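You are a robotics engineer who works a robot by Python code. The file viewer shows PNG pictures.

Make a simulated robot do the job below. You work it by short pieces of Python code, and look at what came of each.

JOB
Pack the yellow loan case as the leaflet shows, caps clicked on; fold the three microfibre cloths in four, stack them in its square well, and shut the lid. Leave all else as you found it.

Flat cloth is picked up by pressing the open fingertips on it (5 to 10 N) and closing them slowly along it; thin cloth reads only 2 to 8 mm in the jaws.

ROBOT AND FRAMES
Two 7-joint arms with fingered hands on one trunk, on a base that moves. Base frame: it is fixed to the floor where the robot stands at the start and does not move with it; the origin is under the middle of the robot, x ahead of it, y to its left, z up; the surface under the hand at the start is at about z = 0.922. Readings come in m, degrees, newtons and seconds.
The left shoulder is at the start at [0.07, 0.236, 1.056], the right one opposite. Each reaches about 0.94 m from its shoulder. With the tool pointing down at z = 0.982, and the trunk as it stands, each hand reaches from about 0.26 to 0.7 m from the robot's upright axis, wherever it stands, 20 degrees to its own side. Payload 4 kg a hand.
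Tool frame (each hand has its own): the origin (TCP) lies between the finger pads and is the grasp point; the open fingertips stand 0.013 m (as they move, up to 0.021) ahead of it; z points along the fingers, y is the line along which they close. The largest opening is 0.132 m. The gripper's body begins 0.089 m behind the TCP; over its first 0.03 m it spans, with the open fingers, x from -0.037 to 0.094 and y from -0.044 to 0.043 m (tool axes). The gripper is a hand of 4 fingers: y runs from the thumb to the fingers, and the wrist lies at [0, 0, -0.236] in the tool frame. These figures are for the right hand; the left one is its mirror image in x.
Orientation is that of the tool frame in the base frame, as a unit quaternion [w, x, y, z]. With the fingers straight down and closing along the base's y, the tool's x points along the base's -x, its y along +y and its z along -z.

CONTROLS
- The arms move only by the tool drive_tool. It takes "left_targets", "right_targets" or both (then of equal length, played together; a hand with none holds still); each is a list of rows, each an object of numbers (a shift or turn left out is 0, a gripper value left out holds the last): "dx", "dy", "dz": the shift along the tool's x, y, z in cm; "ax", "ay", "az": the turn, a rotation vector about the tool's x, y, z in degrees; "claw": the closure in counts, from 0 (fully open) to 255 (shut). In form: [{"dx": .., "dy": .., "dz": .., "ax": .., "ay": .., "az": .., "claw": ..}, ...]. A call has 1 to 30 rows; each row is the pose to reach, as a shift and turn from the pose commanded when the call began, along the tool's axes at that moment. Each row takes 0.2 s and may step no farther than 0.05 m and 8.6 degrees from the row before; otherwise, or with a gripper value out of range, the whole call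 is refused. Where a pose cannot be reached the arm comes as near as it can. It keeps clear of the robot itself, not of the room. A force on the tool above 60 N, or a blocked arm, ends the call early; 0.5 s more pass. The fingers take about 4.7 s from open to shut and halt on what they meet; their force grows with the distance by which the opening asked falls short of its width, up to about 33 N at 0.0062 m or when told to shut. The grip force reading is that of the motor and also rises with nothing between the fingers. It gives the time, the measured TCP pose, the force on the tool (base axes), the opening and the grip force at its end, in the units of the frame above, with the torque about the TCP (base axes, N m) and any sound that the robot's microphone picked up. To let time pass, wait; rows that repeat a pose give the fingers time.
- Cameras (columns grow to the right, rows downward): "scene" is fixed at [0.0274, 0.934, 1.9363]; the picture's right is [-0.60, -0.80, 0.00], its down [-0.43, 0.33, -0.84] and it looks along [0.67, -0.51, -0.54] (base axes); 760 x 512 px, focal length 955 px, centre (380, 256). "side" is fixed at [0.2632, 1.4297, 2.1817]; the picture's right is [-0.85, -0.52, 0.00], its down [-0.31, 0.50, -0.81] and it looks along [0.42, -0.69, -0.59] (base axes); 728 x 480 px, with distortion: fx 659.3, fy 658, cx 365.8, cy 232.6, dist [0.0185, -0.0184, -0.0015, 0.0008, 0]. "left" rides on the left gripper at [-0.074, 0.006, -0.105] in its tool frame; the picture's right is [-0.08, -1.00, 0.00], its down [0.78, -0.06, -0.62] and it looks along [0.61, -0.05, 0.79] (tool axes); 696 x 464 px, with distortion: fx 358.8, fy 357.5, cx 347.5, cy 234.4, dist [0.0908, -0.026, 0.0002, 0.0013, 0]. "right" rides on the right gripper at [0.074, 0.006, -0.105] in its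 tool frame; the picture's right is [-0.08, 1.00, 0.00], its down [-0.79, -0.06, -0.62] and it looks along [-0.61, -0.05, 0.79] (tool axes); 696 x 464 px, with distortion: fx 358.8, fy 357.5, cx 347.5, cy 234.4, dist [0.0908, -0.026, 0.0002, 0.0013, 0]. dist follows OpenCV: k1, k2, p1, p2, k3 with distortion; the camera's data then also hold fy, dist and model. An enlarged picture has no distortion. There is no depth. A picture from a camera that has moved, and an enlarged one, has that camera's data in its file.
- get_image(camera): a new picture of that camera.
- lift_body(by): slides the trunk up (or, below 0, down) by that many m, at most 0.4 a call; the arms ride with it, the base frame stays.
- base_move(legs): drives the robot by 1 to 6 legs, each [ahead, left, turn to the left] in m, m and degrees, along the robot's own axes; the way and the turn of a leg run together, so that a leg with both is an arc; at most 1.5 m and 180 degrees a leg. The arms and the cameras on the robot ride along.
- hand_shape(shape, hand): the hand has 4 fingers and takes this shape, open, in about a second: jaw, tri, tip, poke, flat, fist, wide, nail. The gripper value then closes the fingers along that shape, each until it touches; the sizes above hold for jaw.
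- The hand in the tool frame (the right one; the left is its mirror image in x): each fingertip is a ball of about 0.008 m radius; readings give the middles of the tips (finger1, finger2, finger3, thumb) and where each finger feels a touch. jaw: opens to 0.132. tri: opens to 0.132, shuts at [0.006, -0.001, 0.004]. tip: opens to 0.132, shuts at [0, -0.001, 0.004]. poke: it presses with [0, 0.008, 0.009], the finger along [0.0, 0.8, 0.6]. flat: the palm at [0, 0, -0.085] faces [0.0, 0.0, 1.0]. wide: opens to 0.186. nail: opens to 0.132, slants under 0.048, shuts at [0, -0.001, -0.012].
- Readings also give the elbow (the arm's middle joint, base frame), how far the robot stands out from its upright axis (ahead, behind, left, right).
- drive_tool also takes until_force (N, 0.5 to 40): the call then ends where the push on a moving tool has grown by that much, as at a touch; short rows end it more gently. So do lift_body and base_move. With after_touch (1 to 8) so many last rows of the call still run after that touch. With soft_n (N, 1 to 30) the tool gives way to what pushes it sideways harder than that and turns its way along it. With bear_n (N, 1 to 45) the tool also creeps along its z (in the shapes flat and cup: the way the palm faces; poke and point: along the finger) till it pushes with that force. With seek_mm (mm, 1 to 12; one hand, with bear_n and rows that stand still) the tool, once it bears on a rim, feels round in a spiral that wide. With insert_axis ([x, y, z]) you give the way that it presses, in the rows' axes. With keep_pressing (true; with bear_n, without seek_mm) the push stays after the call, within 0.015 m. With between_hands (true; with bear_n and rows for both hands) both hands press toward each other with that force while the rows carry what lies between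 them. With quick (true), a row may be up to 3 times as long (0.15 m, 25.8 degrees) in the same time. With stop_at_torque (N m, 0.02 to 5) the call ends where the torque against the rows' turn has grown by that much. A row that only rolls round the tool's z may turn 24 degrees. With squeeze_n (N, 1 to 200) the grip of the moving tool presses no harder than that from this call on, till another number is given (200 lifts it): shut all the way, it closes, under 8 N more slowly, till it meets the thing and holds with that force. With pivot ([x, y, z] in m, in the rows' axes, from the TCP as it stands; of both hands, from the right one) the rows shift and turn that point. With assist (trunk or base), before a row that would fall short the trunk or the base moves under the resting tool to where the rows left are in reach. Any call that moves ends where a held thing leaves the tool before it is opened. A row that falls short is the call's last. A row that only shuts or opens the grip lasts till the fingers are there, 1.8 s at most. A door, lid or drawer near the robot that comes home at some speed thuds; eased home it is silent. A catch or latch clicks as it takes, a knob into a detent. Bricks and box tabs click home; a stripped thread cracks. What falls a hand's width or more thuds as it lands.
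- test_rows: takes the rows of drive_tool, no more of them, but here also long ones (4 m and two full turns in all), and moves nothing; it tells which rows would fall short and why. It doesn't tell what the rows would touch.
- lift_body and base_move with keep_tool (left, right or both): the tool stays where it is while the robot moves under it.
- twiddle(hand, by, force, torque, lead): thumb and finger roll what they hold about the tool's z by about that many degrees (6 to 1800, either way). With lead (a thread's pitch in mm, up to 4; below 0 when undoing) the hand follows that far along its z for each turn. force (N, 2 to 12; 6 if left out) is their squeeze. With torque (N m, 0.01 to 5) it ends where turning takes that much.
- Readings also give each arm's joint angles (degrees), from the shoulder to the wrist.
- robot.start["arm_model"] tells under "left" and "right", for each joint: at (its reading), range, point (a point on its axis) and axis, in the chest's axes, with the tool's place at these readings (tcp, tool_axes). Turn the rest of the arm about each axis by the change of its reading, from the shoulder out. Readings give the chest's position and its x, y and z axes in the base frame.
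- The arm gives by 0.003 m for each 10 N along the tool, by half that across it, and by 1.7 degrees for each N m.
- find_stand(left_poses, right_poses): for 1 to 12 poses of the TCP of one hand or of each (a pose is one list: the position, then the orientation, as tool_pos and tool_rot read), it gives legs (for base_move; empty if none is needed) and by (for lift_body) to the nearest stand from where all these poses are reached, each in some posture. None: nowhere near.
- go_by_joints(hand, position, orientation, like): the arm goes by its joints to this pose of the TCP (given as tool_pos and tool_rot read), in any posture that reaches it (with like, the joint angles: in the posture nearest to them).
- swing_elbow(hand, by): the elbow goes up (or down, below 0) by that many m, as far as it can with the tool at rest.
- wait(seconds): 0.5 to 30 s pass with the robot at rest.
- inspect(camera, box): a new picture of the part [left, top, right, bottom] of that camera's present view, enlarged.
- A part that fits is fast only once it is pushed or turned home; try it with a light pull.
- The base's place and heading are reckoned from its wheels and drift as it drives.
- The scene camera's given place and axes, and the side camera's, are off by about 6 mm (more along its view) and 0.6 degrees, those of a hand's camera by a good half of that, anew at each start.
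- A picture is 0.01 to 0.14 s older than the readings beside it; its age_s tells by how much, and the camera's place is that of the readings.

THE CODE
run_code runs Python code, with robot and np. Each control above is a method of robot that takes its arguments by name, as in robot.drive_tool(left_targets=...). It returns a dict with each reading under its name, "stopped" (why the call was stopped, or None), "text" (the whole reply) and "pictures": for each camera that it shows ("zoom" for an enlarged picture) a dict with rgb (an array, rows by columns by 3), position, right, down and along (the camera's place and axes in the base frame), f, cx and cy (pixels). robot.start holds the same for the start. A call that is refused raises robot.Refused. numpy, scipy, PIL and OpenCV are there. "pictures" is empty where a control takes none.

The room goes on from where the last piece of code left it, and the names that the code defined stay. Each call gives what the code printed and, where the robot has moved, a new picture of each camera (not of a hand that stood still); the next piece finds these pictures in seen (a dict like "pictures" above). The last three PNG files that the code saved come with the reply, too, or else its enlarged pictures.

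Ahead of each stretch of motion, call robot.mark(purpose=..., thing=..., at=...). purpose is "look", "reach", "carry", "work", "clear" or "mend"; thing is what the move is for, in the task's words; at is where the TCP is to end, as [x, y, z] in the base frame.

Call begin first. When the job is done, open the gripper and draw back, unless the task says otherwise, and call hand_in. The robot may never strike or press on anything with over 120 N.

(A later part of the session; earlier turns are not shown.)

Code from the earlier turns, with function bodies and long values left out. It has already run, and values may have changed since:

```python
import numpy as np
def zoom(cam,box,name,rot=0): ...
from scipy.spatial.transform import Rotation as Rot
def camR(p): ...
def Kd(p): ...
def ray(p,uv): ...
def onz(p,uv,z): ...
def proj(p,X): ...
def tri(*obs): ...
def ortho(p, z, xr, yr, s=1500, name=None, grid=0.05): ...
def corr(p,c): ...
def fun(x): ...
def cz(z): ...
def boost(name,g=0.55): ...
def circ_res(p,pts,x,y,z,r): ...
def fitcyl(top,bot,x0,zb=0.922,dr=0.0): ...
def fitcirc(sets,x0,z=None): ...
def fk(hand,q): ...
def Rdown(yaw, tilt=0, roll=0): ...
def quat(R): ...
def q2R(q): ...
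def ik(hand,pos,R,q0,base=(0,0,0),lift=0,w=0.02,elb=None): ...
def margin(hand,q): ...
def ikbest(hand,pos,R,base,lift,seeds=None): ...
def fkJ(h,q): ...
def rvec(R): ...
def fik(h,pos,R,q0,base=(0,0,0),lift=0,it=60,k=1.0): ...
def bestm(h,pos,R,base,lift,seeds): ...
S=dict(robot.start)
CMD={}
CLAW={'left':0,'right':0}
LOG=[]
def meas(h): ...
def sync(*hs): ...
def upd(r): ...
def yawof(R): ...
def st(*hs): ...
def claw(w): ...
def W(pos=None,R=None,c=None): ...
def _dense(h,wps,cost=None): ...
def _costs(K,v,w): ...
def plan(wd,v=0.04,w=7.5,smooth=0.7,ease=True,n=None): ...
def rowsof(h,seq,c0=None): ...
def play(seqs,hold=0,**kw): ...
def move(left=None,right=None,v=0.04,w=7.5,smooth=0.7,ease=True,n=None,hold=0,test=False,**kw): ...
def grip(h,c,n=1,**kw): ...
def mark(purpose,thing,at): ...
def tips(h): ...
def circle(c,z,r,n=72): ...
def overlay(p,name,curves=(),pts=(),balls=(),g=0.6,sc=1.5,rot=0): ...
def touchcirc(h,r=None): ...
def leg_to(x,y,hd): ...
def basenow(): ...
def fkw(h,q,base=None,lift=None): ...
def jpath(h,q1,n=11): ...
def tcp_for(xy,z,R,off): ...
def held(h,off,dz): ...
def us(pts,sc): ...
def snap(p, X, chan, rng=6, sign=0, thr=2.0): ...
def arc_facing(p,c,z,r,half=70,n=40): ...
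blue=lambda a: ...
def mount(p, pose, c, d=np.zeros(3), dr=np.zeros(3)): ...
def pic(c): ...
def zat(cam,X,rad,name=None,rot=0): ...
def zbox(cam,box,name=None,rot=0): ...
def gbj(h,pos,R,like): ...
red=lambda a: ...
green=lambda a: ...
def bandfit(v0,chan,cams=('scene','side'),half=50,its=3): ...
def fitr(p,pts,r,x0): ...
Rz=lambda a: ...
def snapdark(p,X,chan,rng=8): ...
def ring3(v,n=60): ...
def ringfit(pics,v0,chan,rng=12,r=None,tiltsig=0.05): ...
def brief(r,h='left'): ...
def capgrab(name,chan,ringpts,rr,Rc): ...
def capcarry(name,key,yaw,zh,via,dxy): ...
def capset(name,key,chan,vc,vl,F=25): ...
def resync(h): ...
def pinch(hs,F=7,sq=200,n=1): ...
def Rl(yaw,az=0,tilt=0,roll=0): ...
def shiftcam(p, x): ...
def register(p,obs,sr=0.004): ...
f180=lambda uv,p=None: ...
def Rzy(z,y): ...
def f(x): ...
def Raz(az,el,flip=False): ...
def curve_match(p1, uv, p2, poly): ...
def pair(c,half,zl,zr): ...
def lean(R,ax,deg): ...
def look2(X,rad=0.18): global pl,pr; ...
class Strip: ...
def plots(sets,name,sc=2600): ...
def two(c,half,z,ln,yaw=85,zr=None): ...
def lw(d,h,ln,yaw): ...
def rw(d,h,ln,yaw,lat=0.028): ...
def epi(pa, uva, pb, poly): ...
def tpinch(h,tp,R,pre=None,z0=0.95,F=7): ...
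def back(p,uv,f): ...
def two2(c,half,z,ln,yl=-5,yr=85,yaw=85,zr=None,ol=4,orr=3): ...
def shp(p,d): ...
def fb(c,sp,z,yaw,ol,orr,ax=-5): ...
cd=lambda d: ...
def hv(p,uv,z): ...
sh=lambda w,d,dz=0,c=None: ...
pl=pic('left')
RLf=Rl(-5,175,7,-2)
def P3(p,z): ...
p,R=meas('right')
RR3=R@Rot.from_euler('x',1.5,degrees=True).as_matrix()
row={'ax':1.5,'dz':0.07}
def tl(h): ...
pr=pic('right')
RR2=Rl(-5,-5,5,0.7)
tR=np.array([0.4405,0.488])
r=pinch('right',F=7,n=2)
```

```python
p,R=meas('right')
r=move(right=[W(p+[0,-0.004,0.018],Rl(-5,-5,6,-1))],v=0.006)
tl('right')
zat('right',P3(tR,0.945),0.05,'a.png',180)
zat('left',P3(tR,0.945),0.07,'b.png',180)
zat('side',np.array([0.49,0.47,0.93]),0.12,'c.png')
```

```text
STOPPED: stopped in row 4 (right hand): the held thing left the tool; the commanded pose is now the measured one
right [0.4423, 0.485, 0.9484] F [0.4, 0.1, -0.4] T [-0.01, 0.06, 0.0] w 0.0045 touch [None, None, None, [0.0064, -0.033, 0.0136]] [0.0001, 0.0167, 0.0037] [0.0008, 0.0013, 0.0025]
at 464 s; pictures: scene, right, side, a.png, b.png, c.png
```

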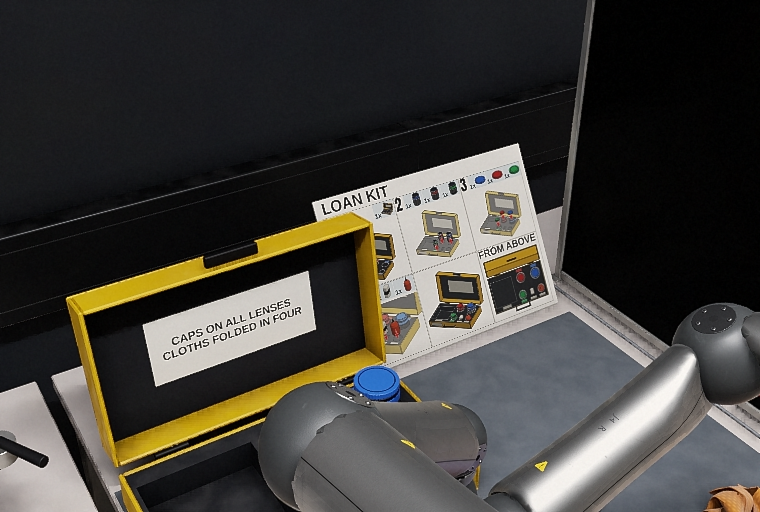

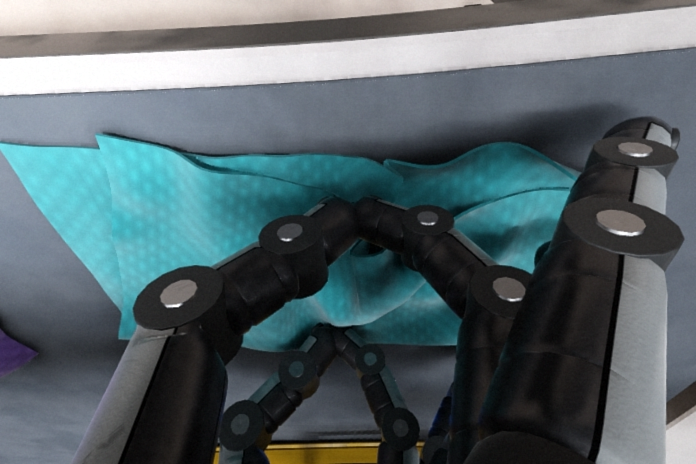

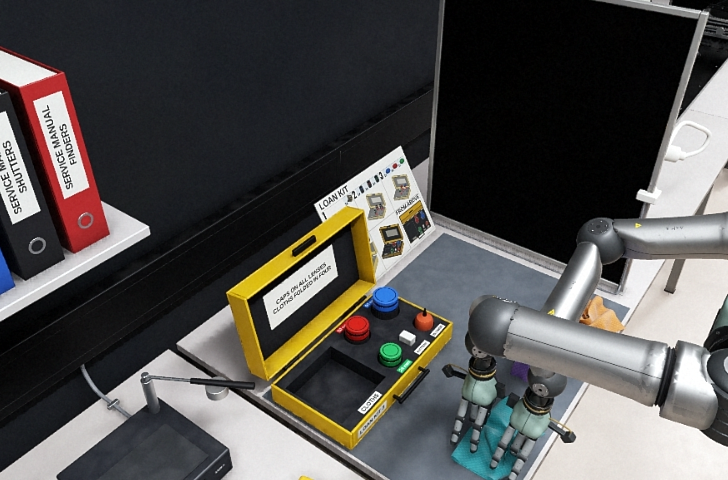

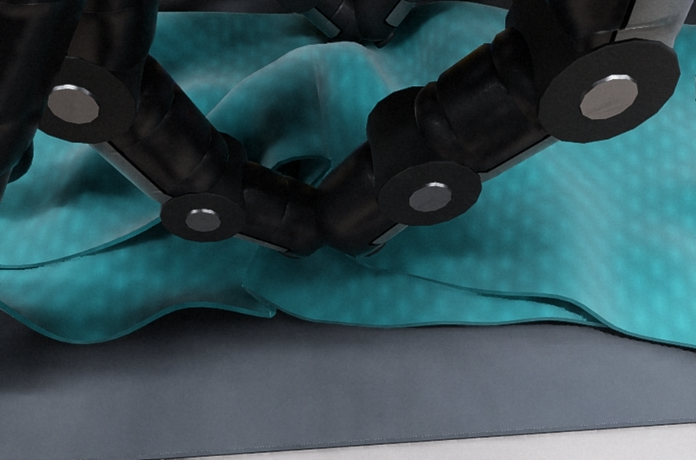

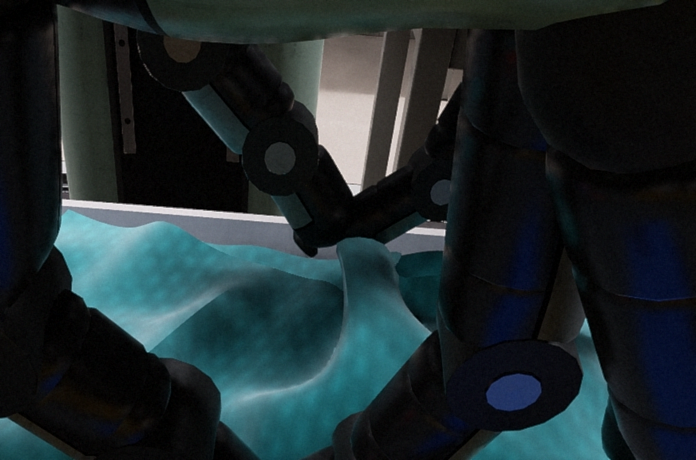

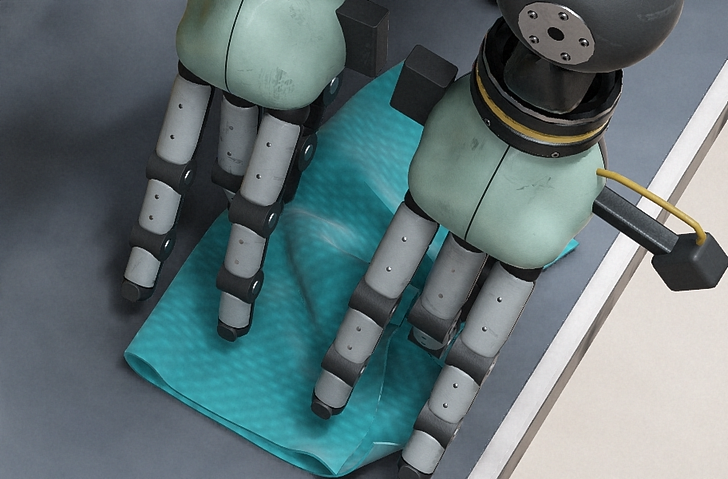

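```python
sync('left','right')
CLAW['right']=claw(0.004)
pL,_=meas('left')
RRf=Rl(-5,-5,7,-2)
mark('work','teal microfibre cloth',pL+[0.035,-0.003,0.025])
r=move(left=[W(pL+[0.003,0,0.012],RLf),W(pL+[0.035,-0.003,0.025],RLf)],right=[W([0.44,0.482,0.975],RRf,claw(0.03)),W([0.445,0.478,0.995],RRf,claw(0.06))],n=12)
tl('left'); tl('right')
look2(np.array([0.51,0.47,0.94]),0.14)
```

```text
left [0.5811, 0.4603, 0.9613] F [0.3, 0.1, 1.0] T [-0.02, 0.02, 0.01] w 0.003 touch [None, None, None, [-0.0057, -0.0278, 0.015]] [0.0, 0.0071, 0.0065] [-0.0005, -0.0142, 0.0031]
right [0.4452, 0.4784, 0.995] F [-0.1, 0.1, -0.6] T [-0.02, -0.03, 0.01] w 0.05 touch [None, None, None, [0.0064, -0.033, 0.0136]] [0.0, 0.0335, 0.0056] [-0.0002, -0.0355, 0.0044]
at 467 s; pictures: scene, right, left, side, s2.png, l.png, r.png
```

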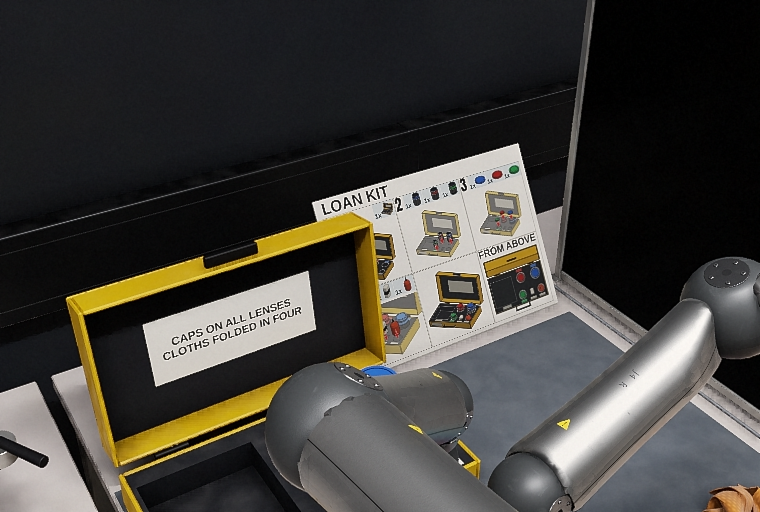

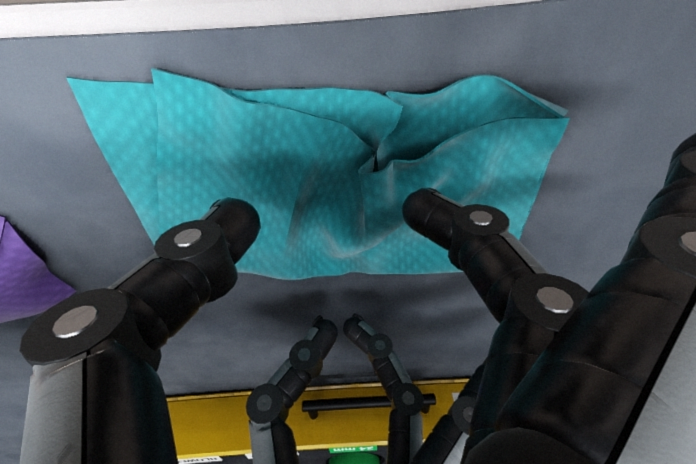

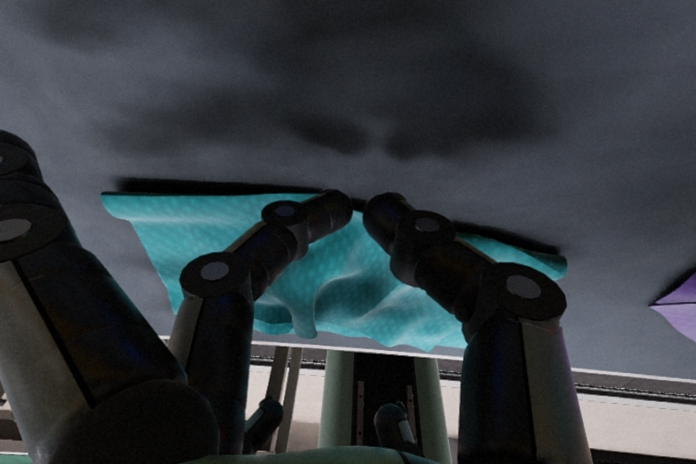

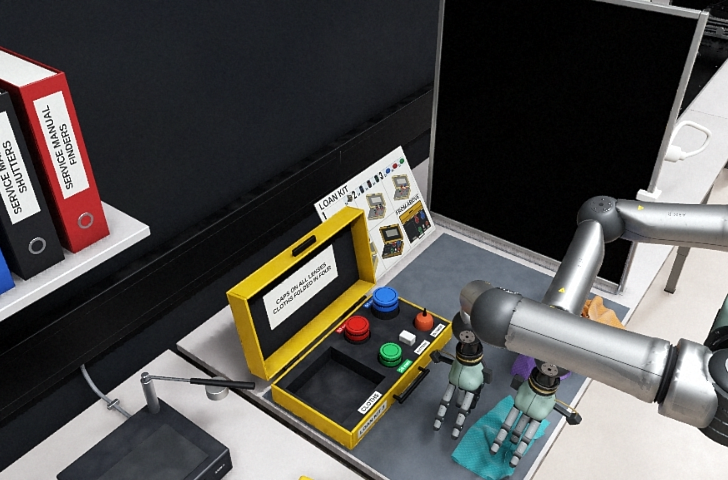

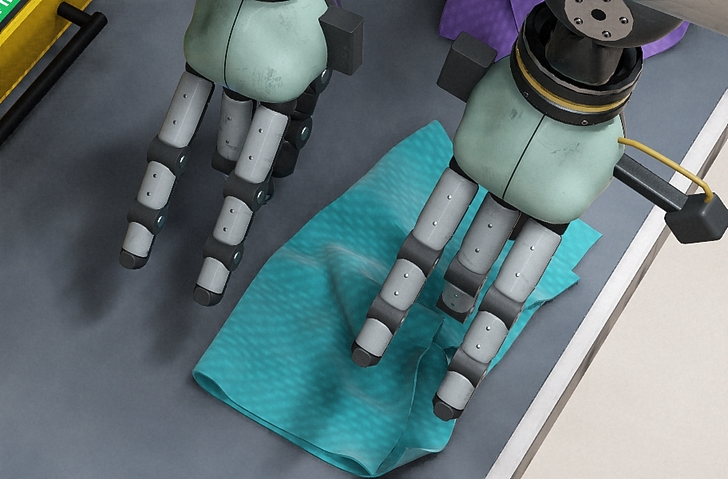

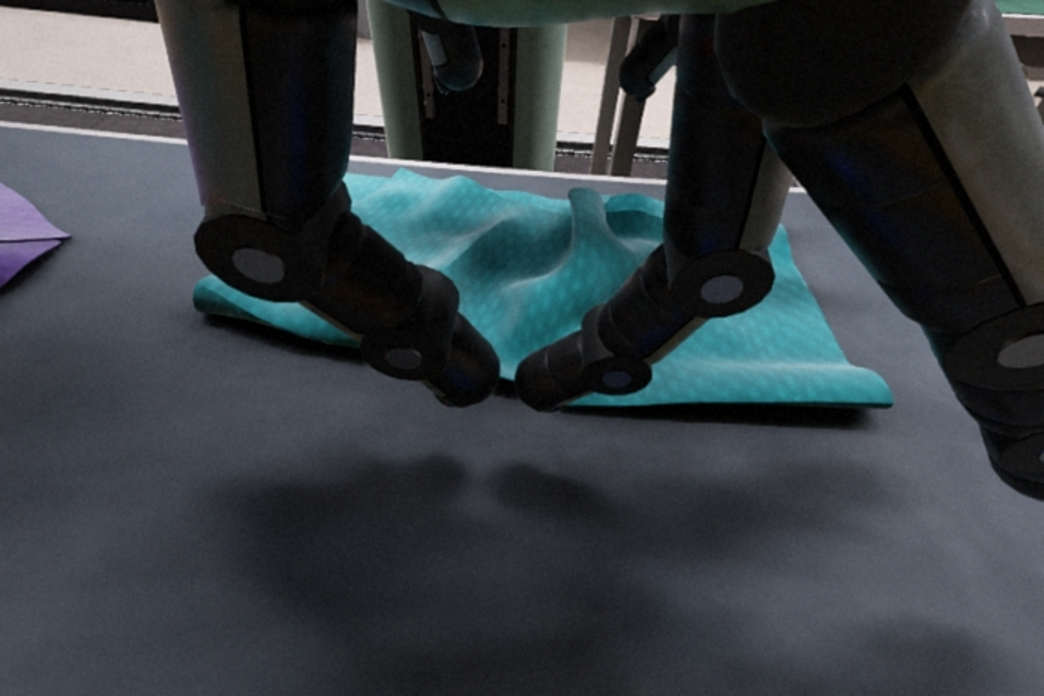

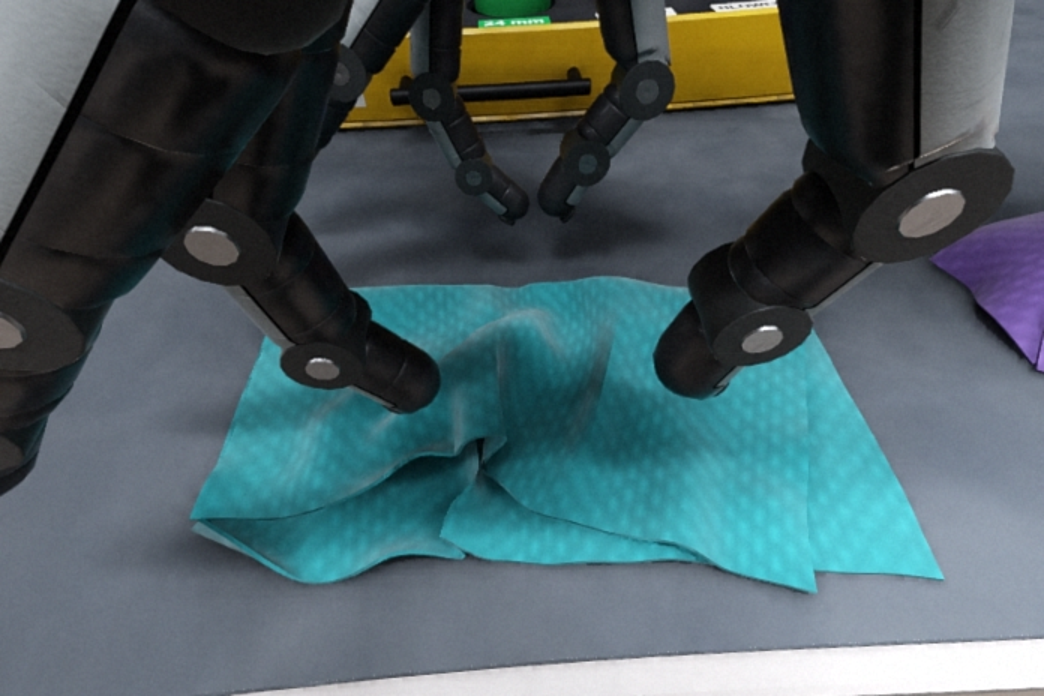

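```python
print(CLAW)
ortho(pr,0.927,(0.39,0.60),(0.32,0.63),3000,'b.png',0.02)
```

```text
{'left': np.float64(255.0), 'right': np.float64(139.0909090909091)}
at 467 s; pictures: b.png
```

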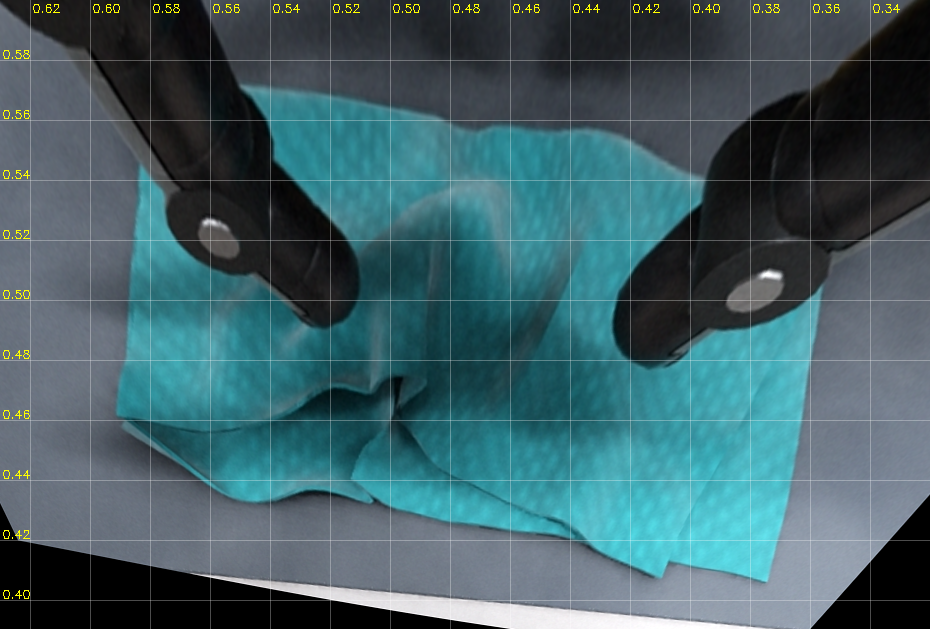

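```python
for L in LOG[-10:]:
    print(L.get('clock'),'L',L.get('left_width'),L.get('left_gripper_force'),(L.get('left_fingertips') or [0,0,0,0])[1],(L.get('left_fingertips') or [0,0,0,0])[3],L.get('left_touch'),'| R',L.get('right_width'),L.get('right_gripper_force'),L.get('right_touch'),L.get('stopped'))
n=0
for L in LOG:
    for h in ('left','right'):
        if L.get(h+'_touch') and L.get('clock',0)>150:
            print(L['clock'],h,L.get(h+'_shape'),L[h+'_width'],L[h+'_gripper_force'],np.round(L[h+'_tool_pos'],3),L[h+'_touch']); n+=1
            if n>60: break
```

```text
446.7 L 0.0268 0.2 [0.0002, 0.0214, 0.005] [-0.0003, -0.0225, 0.0041] None | R 0.0269 0.0 None None
449.8 L 0.0 32.9 [-0.0001, 0.0053, 0.0055] [0.0, -0.0049, 0.0017] None | R 0.0019 33.2 None stopped in row 5 (right hand): the held thing left the tool; the commanded pose is now the measured one
452.4 L 0.0 32.9 [-0.0001, 0.0053, 0.0055] [0.0, -0.0049, 0.0017] None | R 0.0494 0.1 None None
453.2 L 0.0 32.5 [-0.0001, 0.0053, 0.0055] [0.0, -0.0049, 0.0017] None | R 0.05 0.0 None None
454.9 L 0.0 33.2 [-0.0001, 0.0053, 0.0055] [0.0, -0.0049, 0.0017] None | R 0.0392 0.0 [None, None, None, [0.0064, -0.033, 0.0136]] stopped in row 4 (right hand): the held thing left the tool; the commanded pose is now the measured one
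456.2 L 0.0 33.0 [-0.0001, 0.0053, 0.0055] [0.0, -0.0049, 0.0017] None | R 0.0466 0.0 None None
458.0 L 0.0 32.8 [-0.0001, 0.0053, 0.0055] [0.0, -0.0049, 0.0017] None | R 0.0421 0.0 None None
462.9 L 0.0 33.4 [-0.0001, 0.0053, 0.0055] [0.0, -0.0049, 0.0017] None | R 0.0078 32.6 None None
464.0 L 0.0 33.1 [-0.0001, 0.0053, 0.0055] [0.0, -0.0049, 0.0017] None | R 0.0045 0.0 None stopped in row 4 (right hand): the held thing left the tool; the commanded pose is now the measured one
466.9 L 0.003 11.4 [0.0, 0.0071, 0.0065] [-0.0005, -0.0142, 0.0031] None | R 0.05 0.0 None None
349.5 left tip 0.0302 0.0 [0.569 0.554 0.935] [None, None, None, [-0.0057, -0.0278, 0.015]]
349.5 right tip 0.0246 0.1 [0.567 0.352 0.938] [None, [0.0053, 0.0186, 0.0138], None, [0.0059, -0.0242, 0.0136]]
454.9 right tip 0.0392 0.0 [0.436 0.477 0.938] [None, None, None, [0.0064, -0.033, 0.0136]]
at 467 s; pictures: none, as the robot has not moved
```

```python
def rowsof(h,seq,c0=None):
    p0,R0=CMD[h];rows=[]
    for p,R,c in seq:
        d=R0.T@(p-p0)*100;a=np.degrees(Rot.from_matrix(R0.T@R).as_rotvec())
        r=dict(dx=d[0],dy=d[1],dz=d[2],ax=a[0],ay=a[1],az=a[2],claw=min(255.0,max(0.0,c)))
        rows.append({k:round(float(x),4) for k,x in r.items()})
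    return rows
_upd0=upd
def upd(r):
    for h in ('left','right'): S.pop(h+'_touch',None)
    return _upd0(r)
def pinch(hs,F=7,sq=200,n=1):
    if isinstance(hs,str): hs=[hs]
    r=upd(robot.drive_tool(**{h+'_targets':[{'claw':float(CLAW[h])}]*3+[{'claw':255.0}]*n for h in hs},bear_n=F,squeeze_n=sq))
    for h in hs: CLAW[h]=255;resync(h)
    if r['stopped']: print('STOPPED',r['stopped'])
    return r
CLAW['left']=claw(0.003)
ortho(pl,0.927,(0.42,0.62),(0.32,0.63),3000,'a.png',0.02)
z=zat('side',np.array([0.50,0.47,0.925]),0.15)
ortho(z,0.927,(0.39,0.60),(0.32,0.63),3000,'b.png',0.02)
```

```text
at 467 s; pictures: a.png, b.png
```

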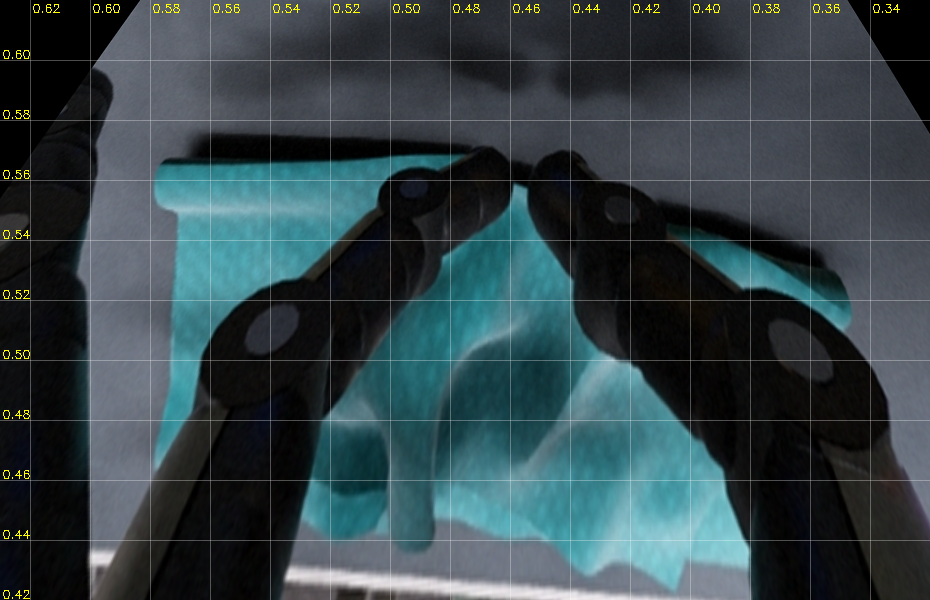

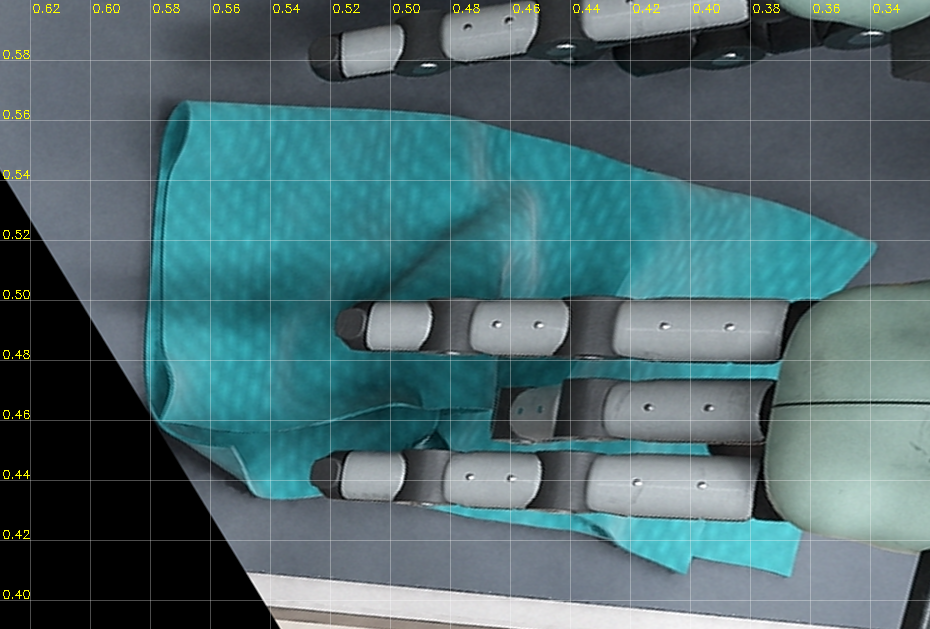

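```python
RL2=Rl(-12,175,6,-1)
tL=np.array([0.5445,0.463])
mark('mend','teal microfibre cloth',P3(tL,0.937))
r=move(left=[W([0.555,0.462,0.957],RL2,claw(0.026)),W(P3(tL,0.95),RL2),W(P3(tL,0.939),RL2)],v=0.009,smooth=0.4)
tl('left')
r=pinch('left',F=7,n=2)
tl('left')
pL,_=meas('left')
mark('work','teal microfibre cloth',pL+[0.035,-0.003,0.03])
r=move(left=[W(pL+[0.002,0,0.012],RL2),W(pL+[0.033,-0.003,0.03],RLf)],v=0.008)
tl('left')
look2(np.array([0.51,0.47,0.94]),0.14)
```

```text
left [0.5443, 0.4621, 0.9396] F [0.3, 0.1, 0.9] T [0.0, 0.03, 0.0] w 0.0248 touch None [0.0007, 0.0209, 0.0064] [-0.0004, -0.0229, 0.0044]
left [0.5437, 0.4616, 0.9339] F [-0.2, -0.8, 5.6] T [-0.1, 0.06, 0.02] w 0.006 touch None [-0.0006, 0.001, 0.0029] [-0.0002, -0.0154, 0.0025]
left [0.5772, 0.4595, 0.9655] F [0.0, -0.3, 0.6] T [0.06, 0.0, 0.0] w 0.006 touch None [-0.0006, 0.001, 0.0029] [-0.0002, -0.0154, 0.0025]
at 475 s; pictures: scene, right, left, side, s2.png, l.png, r.png
```

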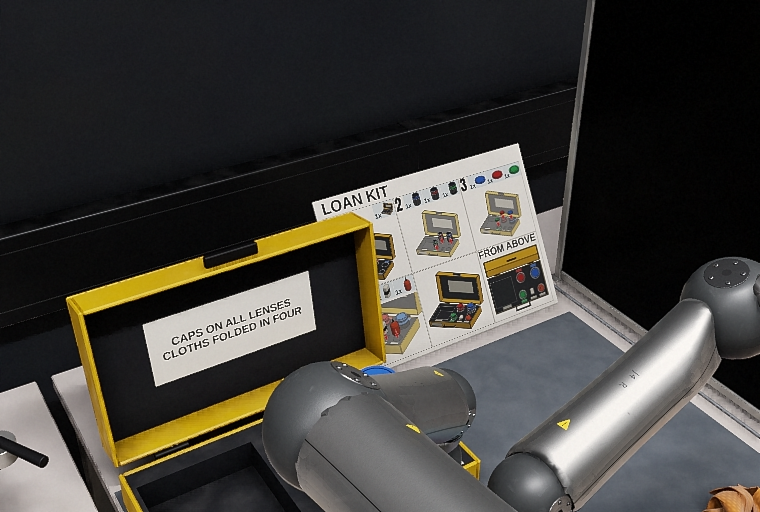

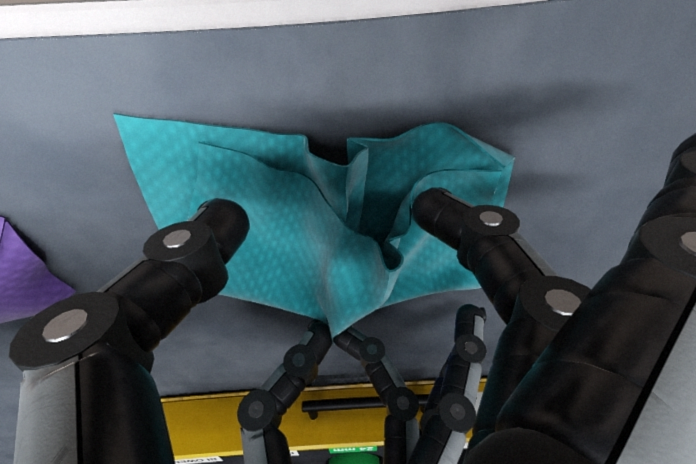

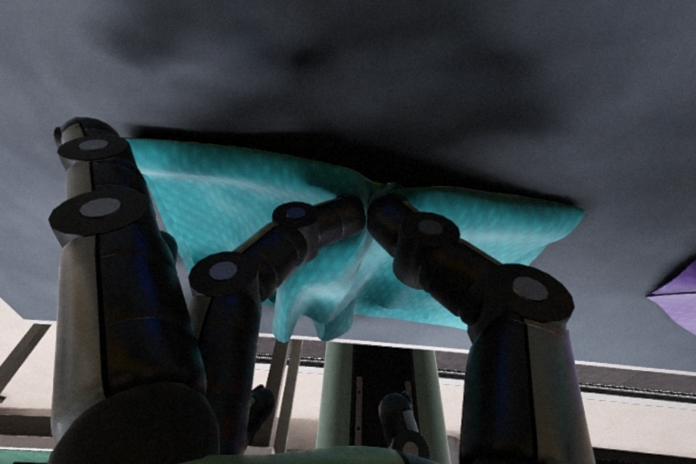

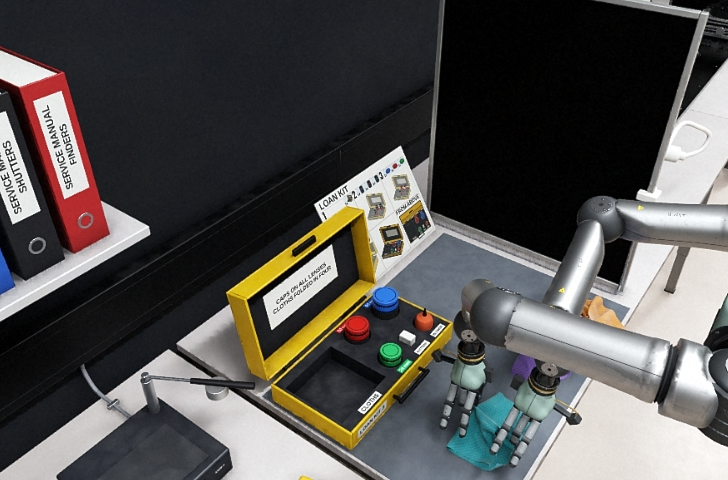

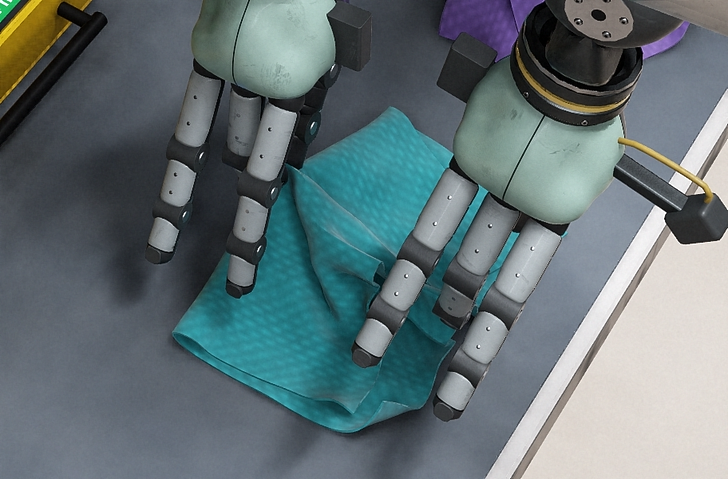

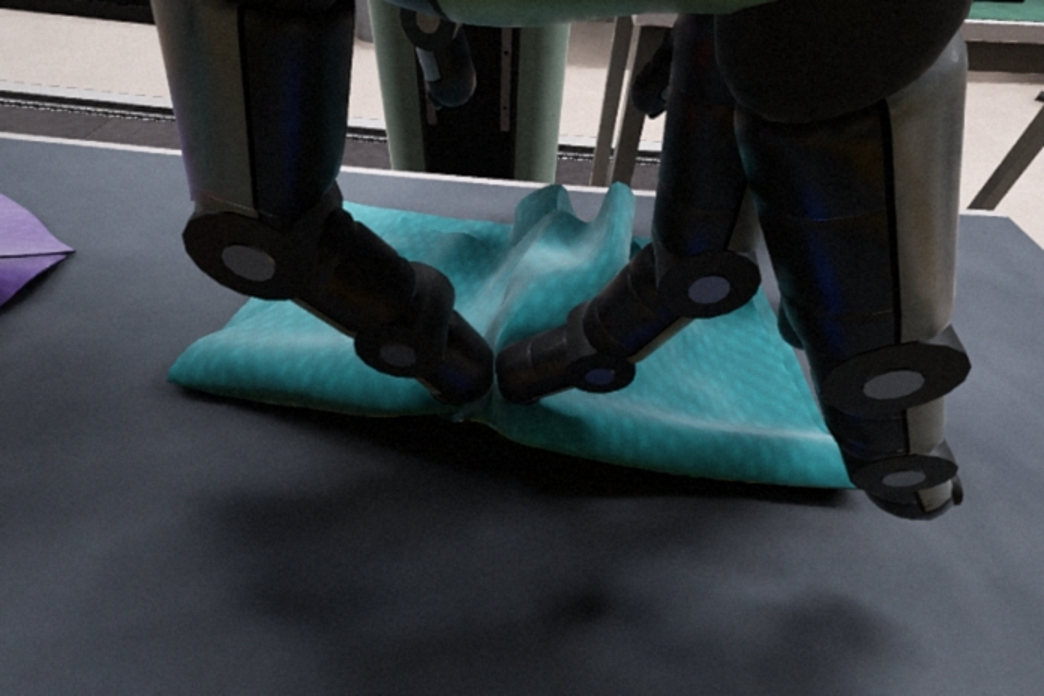

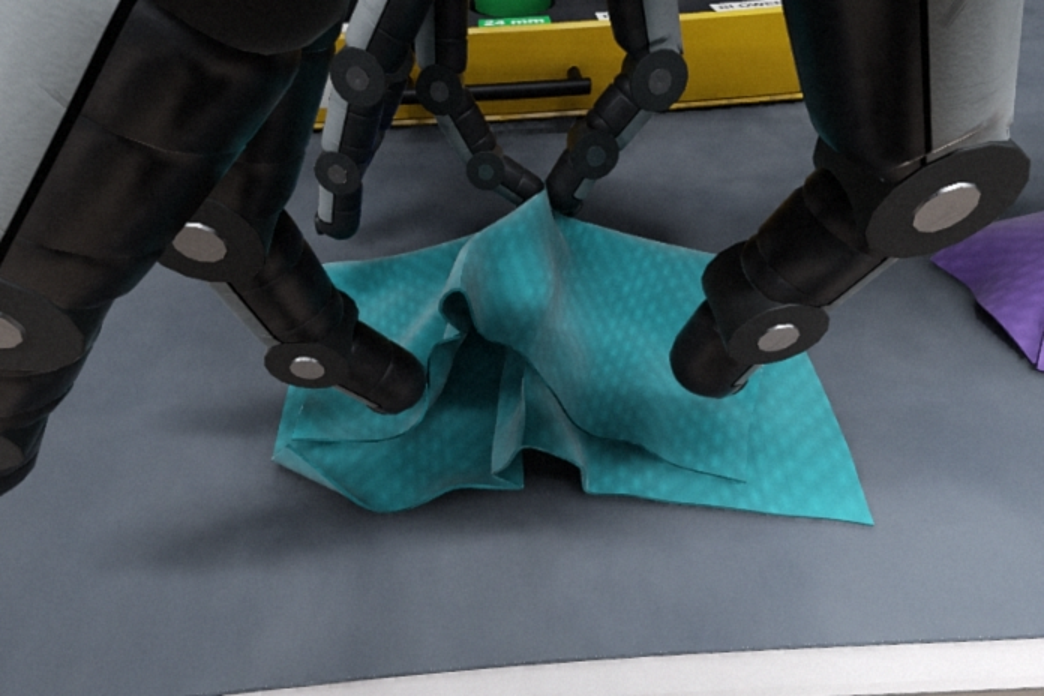

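```python
ortho(pr,0.926,(0.41,0.54),(0.35,0.61),3600,'b.png',0.01)
zat('right',np.array([0.46,0.48,0.935]),0.045,'a.png',180)
print(pr['position'])
```

```text
[0.36  0.493 1.088]
at 475 s; pictures: b.png, a.png
```

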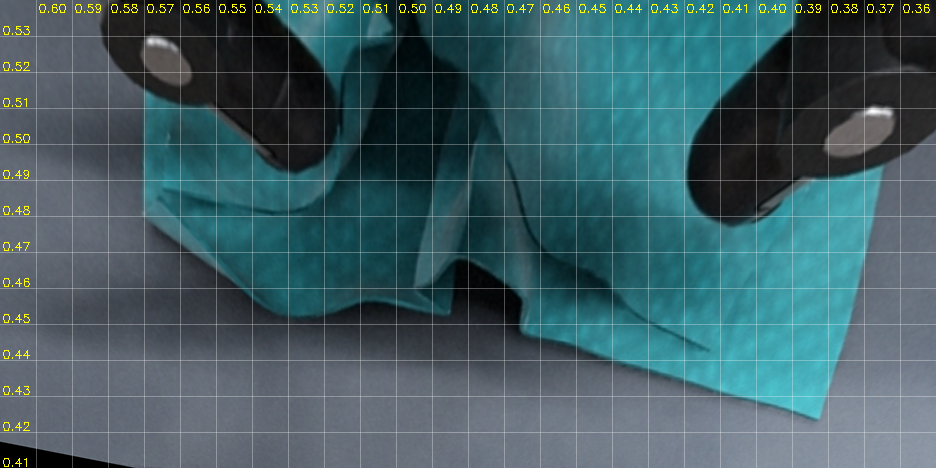

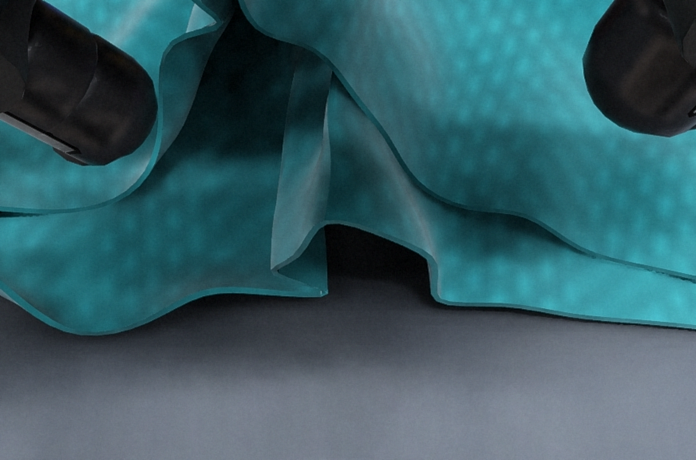

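```python
RR2=Rl(-9,-5,6,-1)
tR=np.array([0.4605,0.4815])
mark('reach','teal microfibre cloth',P3(tR,0.943))
r=move(right=[W([0.452,0.482,0.965],RR2,claw(0.04)),W(P3(tR,0.943),RR2,claw(0.036))],v=0.012,smooth=0.4)
tl('right')
zat('right',P3(tR,0.94),0.045,'a.png',180)
r=grip('right',255)
tl('right'); print(r['stopped'])
zat('right',P3(tR,0.94),0.045,'b.png',180)
```

```text
right [0.4606, 0.4823, 0.9427] F [-0.2, 0.2, -0.2] T [-0.03, -0.04, 0.01] w 0.0361 touch None [0.0, 0.0266, 0.0048] [-0.0007, -0.0271, 0.0031]
right [0.4607, 0.4822, 0.943] F [0.4, 0.5, 0.4] T [-0.05, -0.03, 0.01] w 0.0 touch None [-0.0004, 0.007, 0.0068] [0.0001, -0.0094, 0.0038]
None
at 479 s; pictures: scene, right, side, a.png, b.png
```

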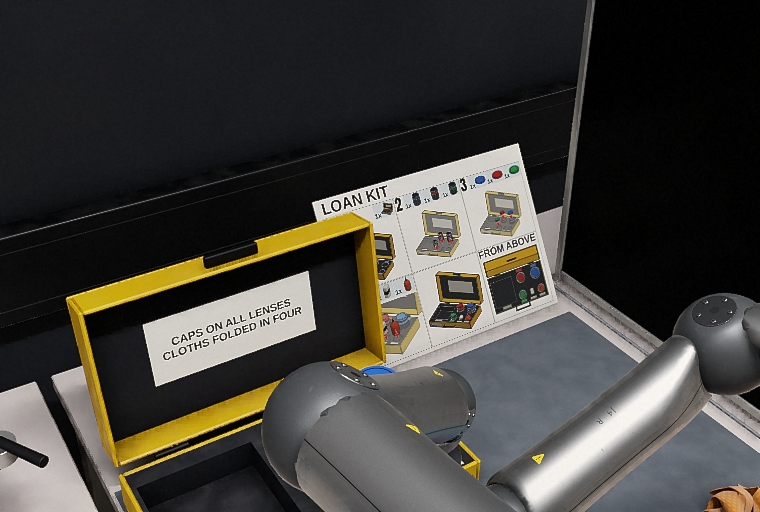

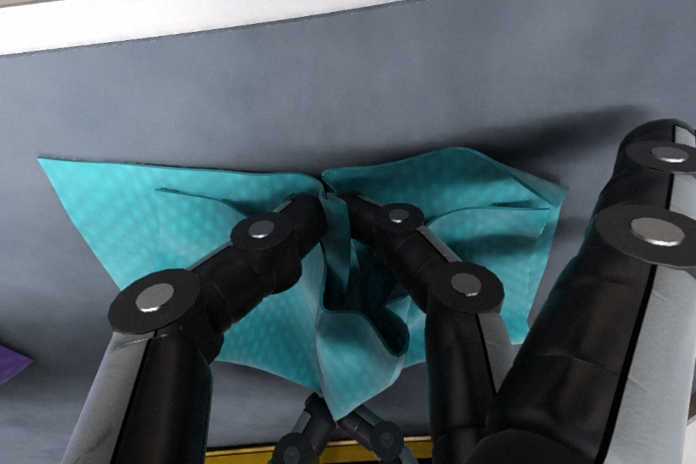

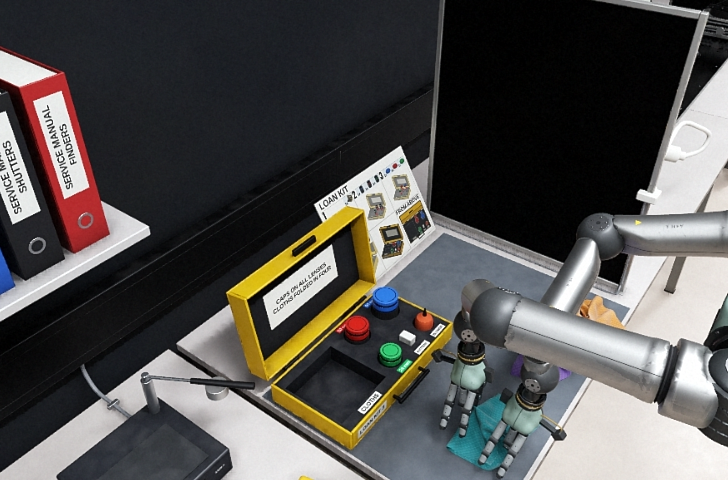

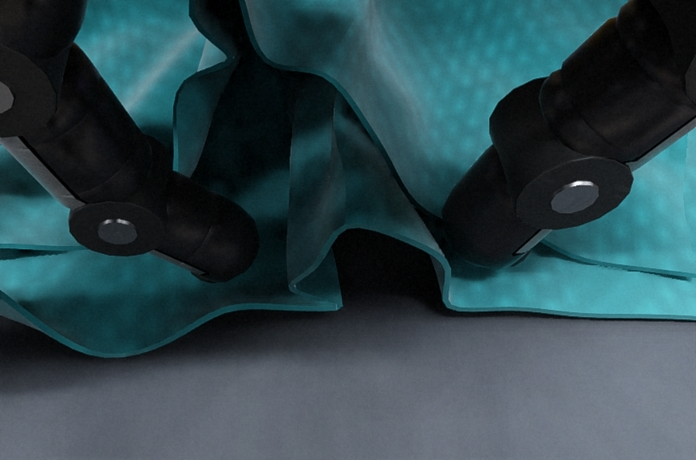

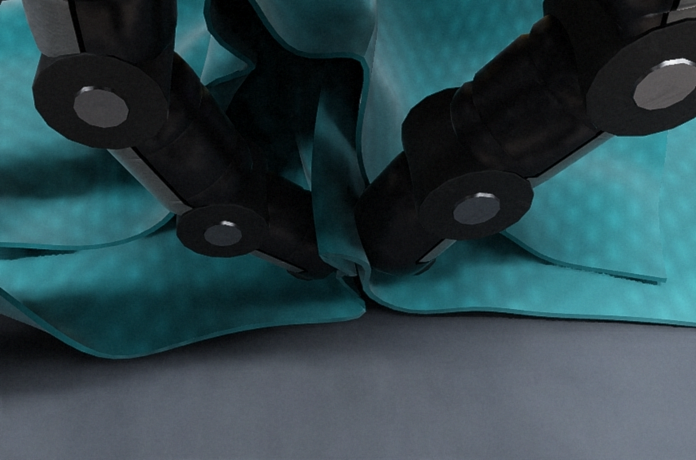

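```python
def pr2(c,phi,sp,zl,zr=None,ol=7,orr=7,ln=0,rl=0):
    f=np.array([np.cos(np.radians(phi)),np.sin(np.radians(phi)),0]); c=np.array([c[0],c[1],0.])
    zr=zl if zr is None else zr
    return W(c+f*sp/2+[0,0,zl],lean(Rl(phi,phi+180,ol,rl),f,ln)),W(c-f*sp/2+[0,0,zr],lean(Rl(phi,phi,orr,rl),f,ln))
path=[pr2((0.519,0.472),-9,0.119,0.985,0.972,rl=-1),pr2((0.52,0.474),-3,0.119,1.05,1.04),pr2((0.525,0.48),25,0.119,1.10,1.09,ol=9,orr=9)]
t=move(left=[p[0] for p in path],right=[p[1] for p in path],v=0.015,test=True)
if 'every row' in t['text']:
    mark('work','teal microfibre cloth',path[-1][1][0])
    r=move(left=[p[0] for p in path],right=[p[1] for p in path],v=0.015,w=5)
    tl('left');tl('right')
    look2(np.array([0.525,0.48,1.04]),0.14)
```

```text
13 rows: every row is in reach
left fingertips at the last pose, as now bent (base frame): [[0.563, 0.593, 1.096], [0.578, 0.507, 1.098], [0.525, 0.567, 1.101], [0.585, 0.493, 1.099]]
right fingertips at the last pose, as now bent (base frame): [[0.411, 0.528, 1.089], [0.469, 0.462, 1.083], [0.451, 0.549, 1.098], [0.475, 0.447, 1.086]]
left [0.5794, 0.5067, 1.1012] F [-0.3, 0.0, 0.6] T [-0.03, 0.01, -0.01] w 0.006 touch None [-0.0006, 0.001, 0.0029] [-0.0002, -0.0154, 0.0025]
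right [0.4704, 0.455, 1.0901] F [0.4, 0.6, 0.0] T [-0.08, 0.0, 0.0] w 0.0 touch None [-0.0004, 0.007, 0.0068] [-0.0001, -0.0067, 0.0032]
at 483 s; pictures: scene, right, left, side, s2.png, l.png, r.png
```

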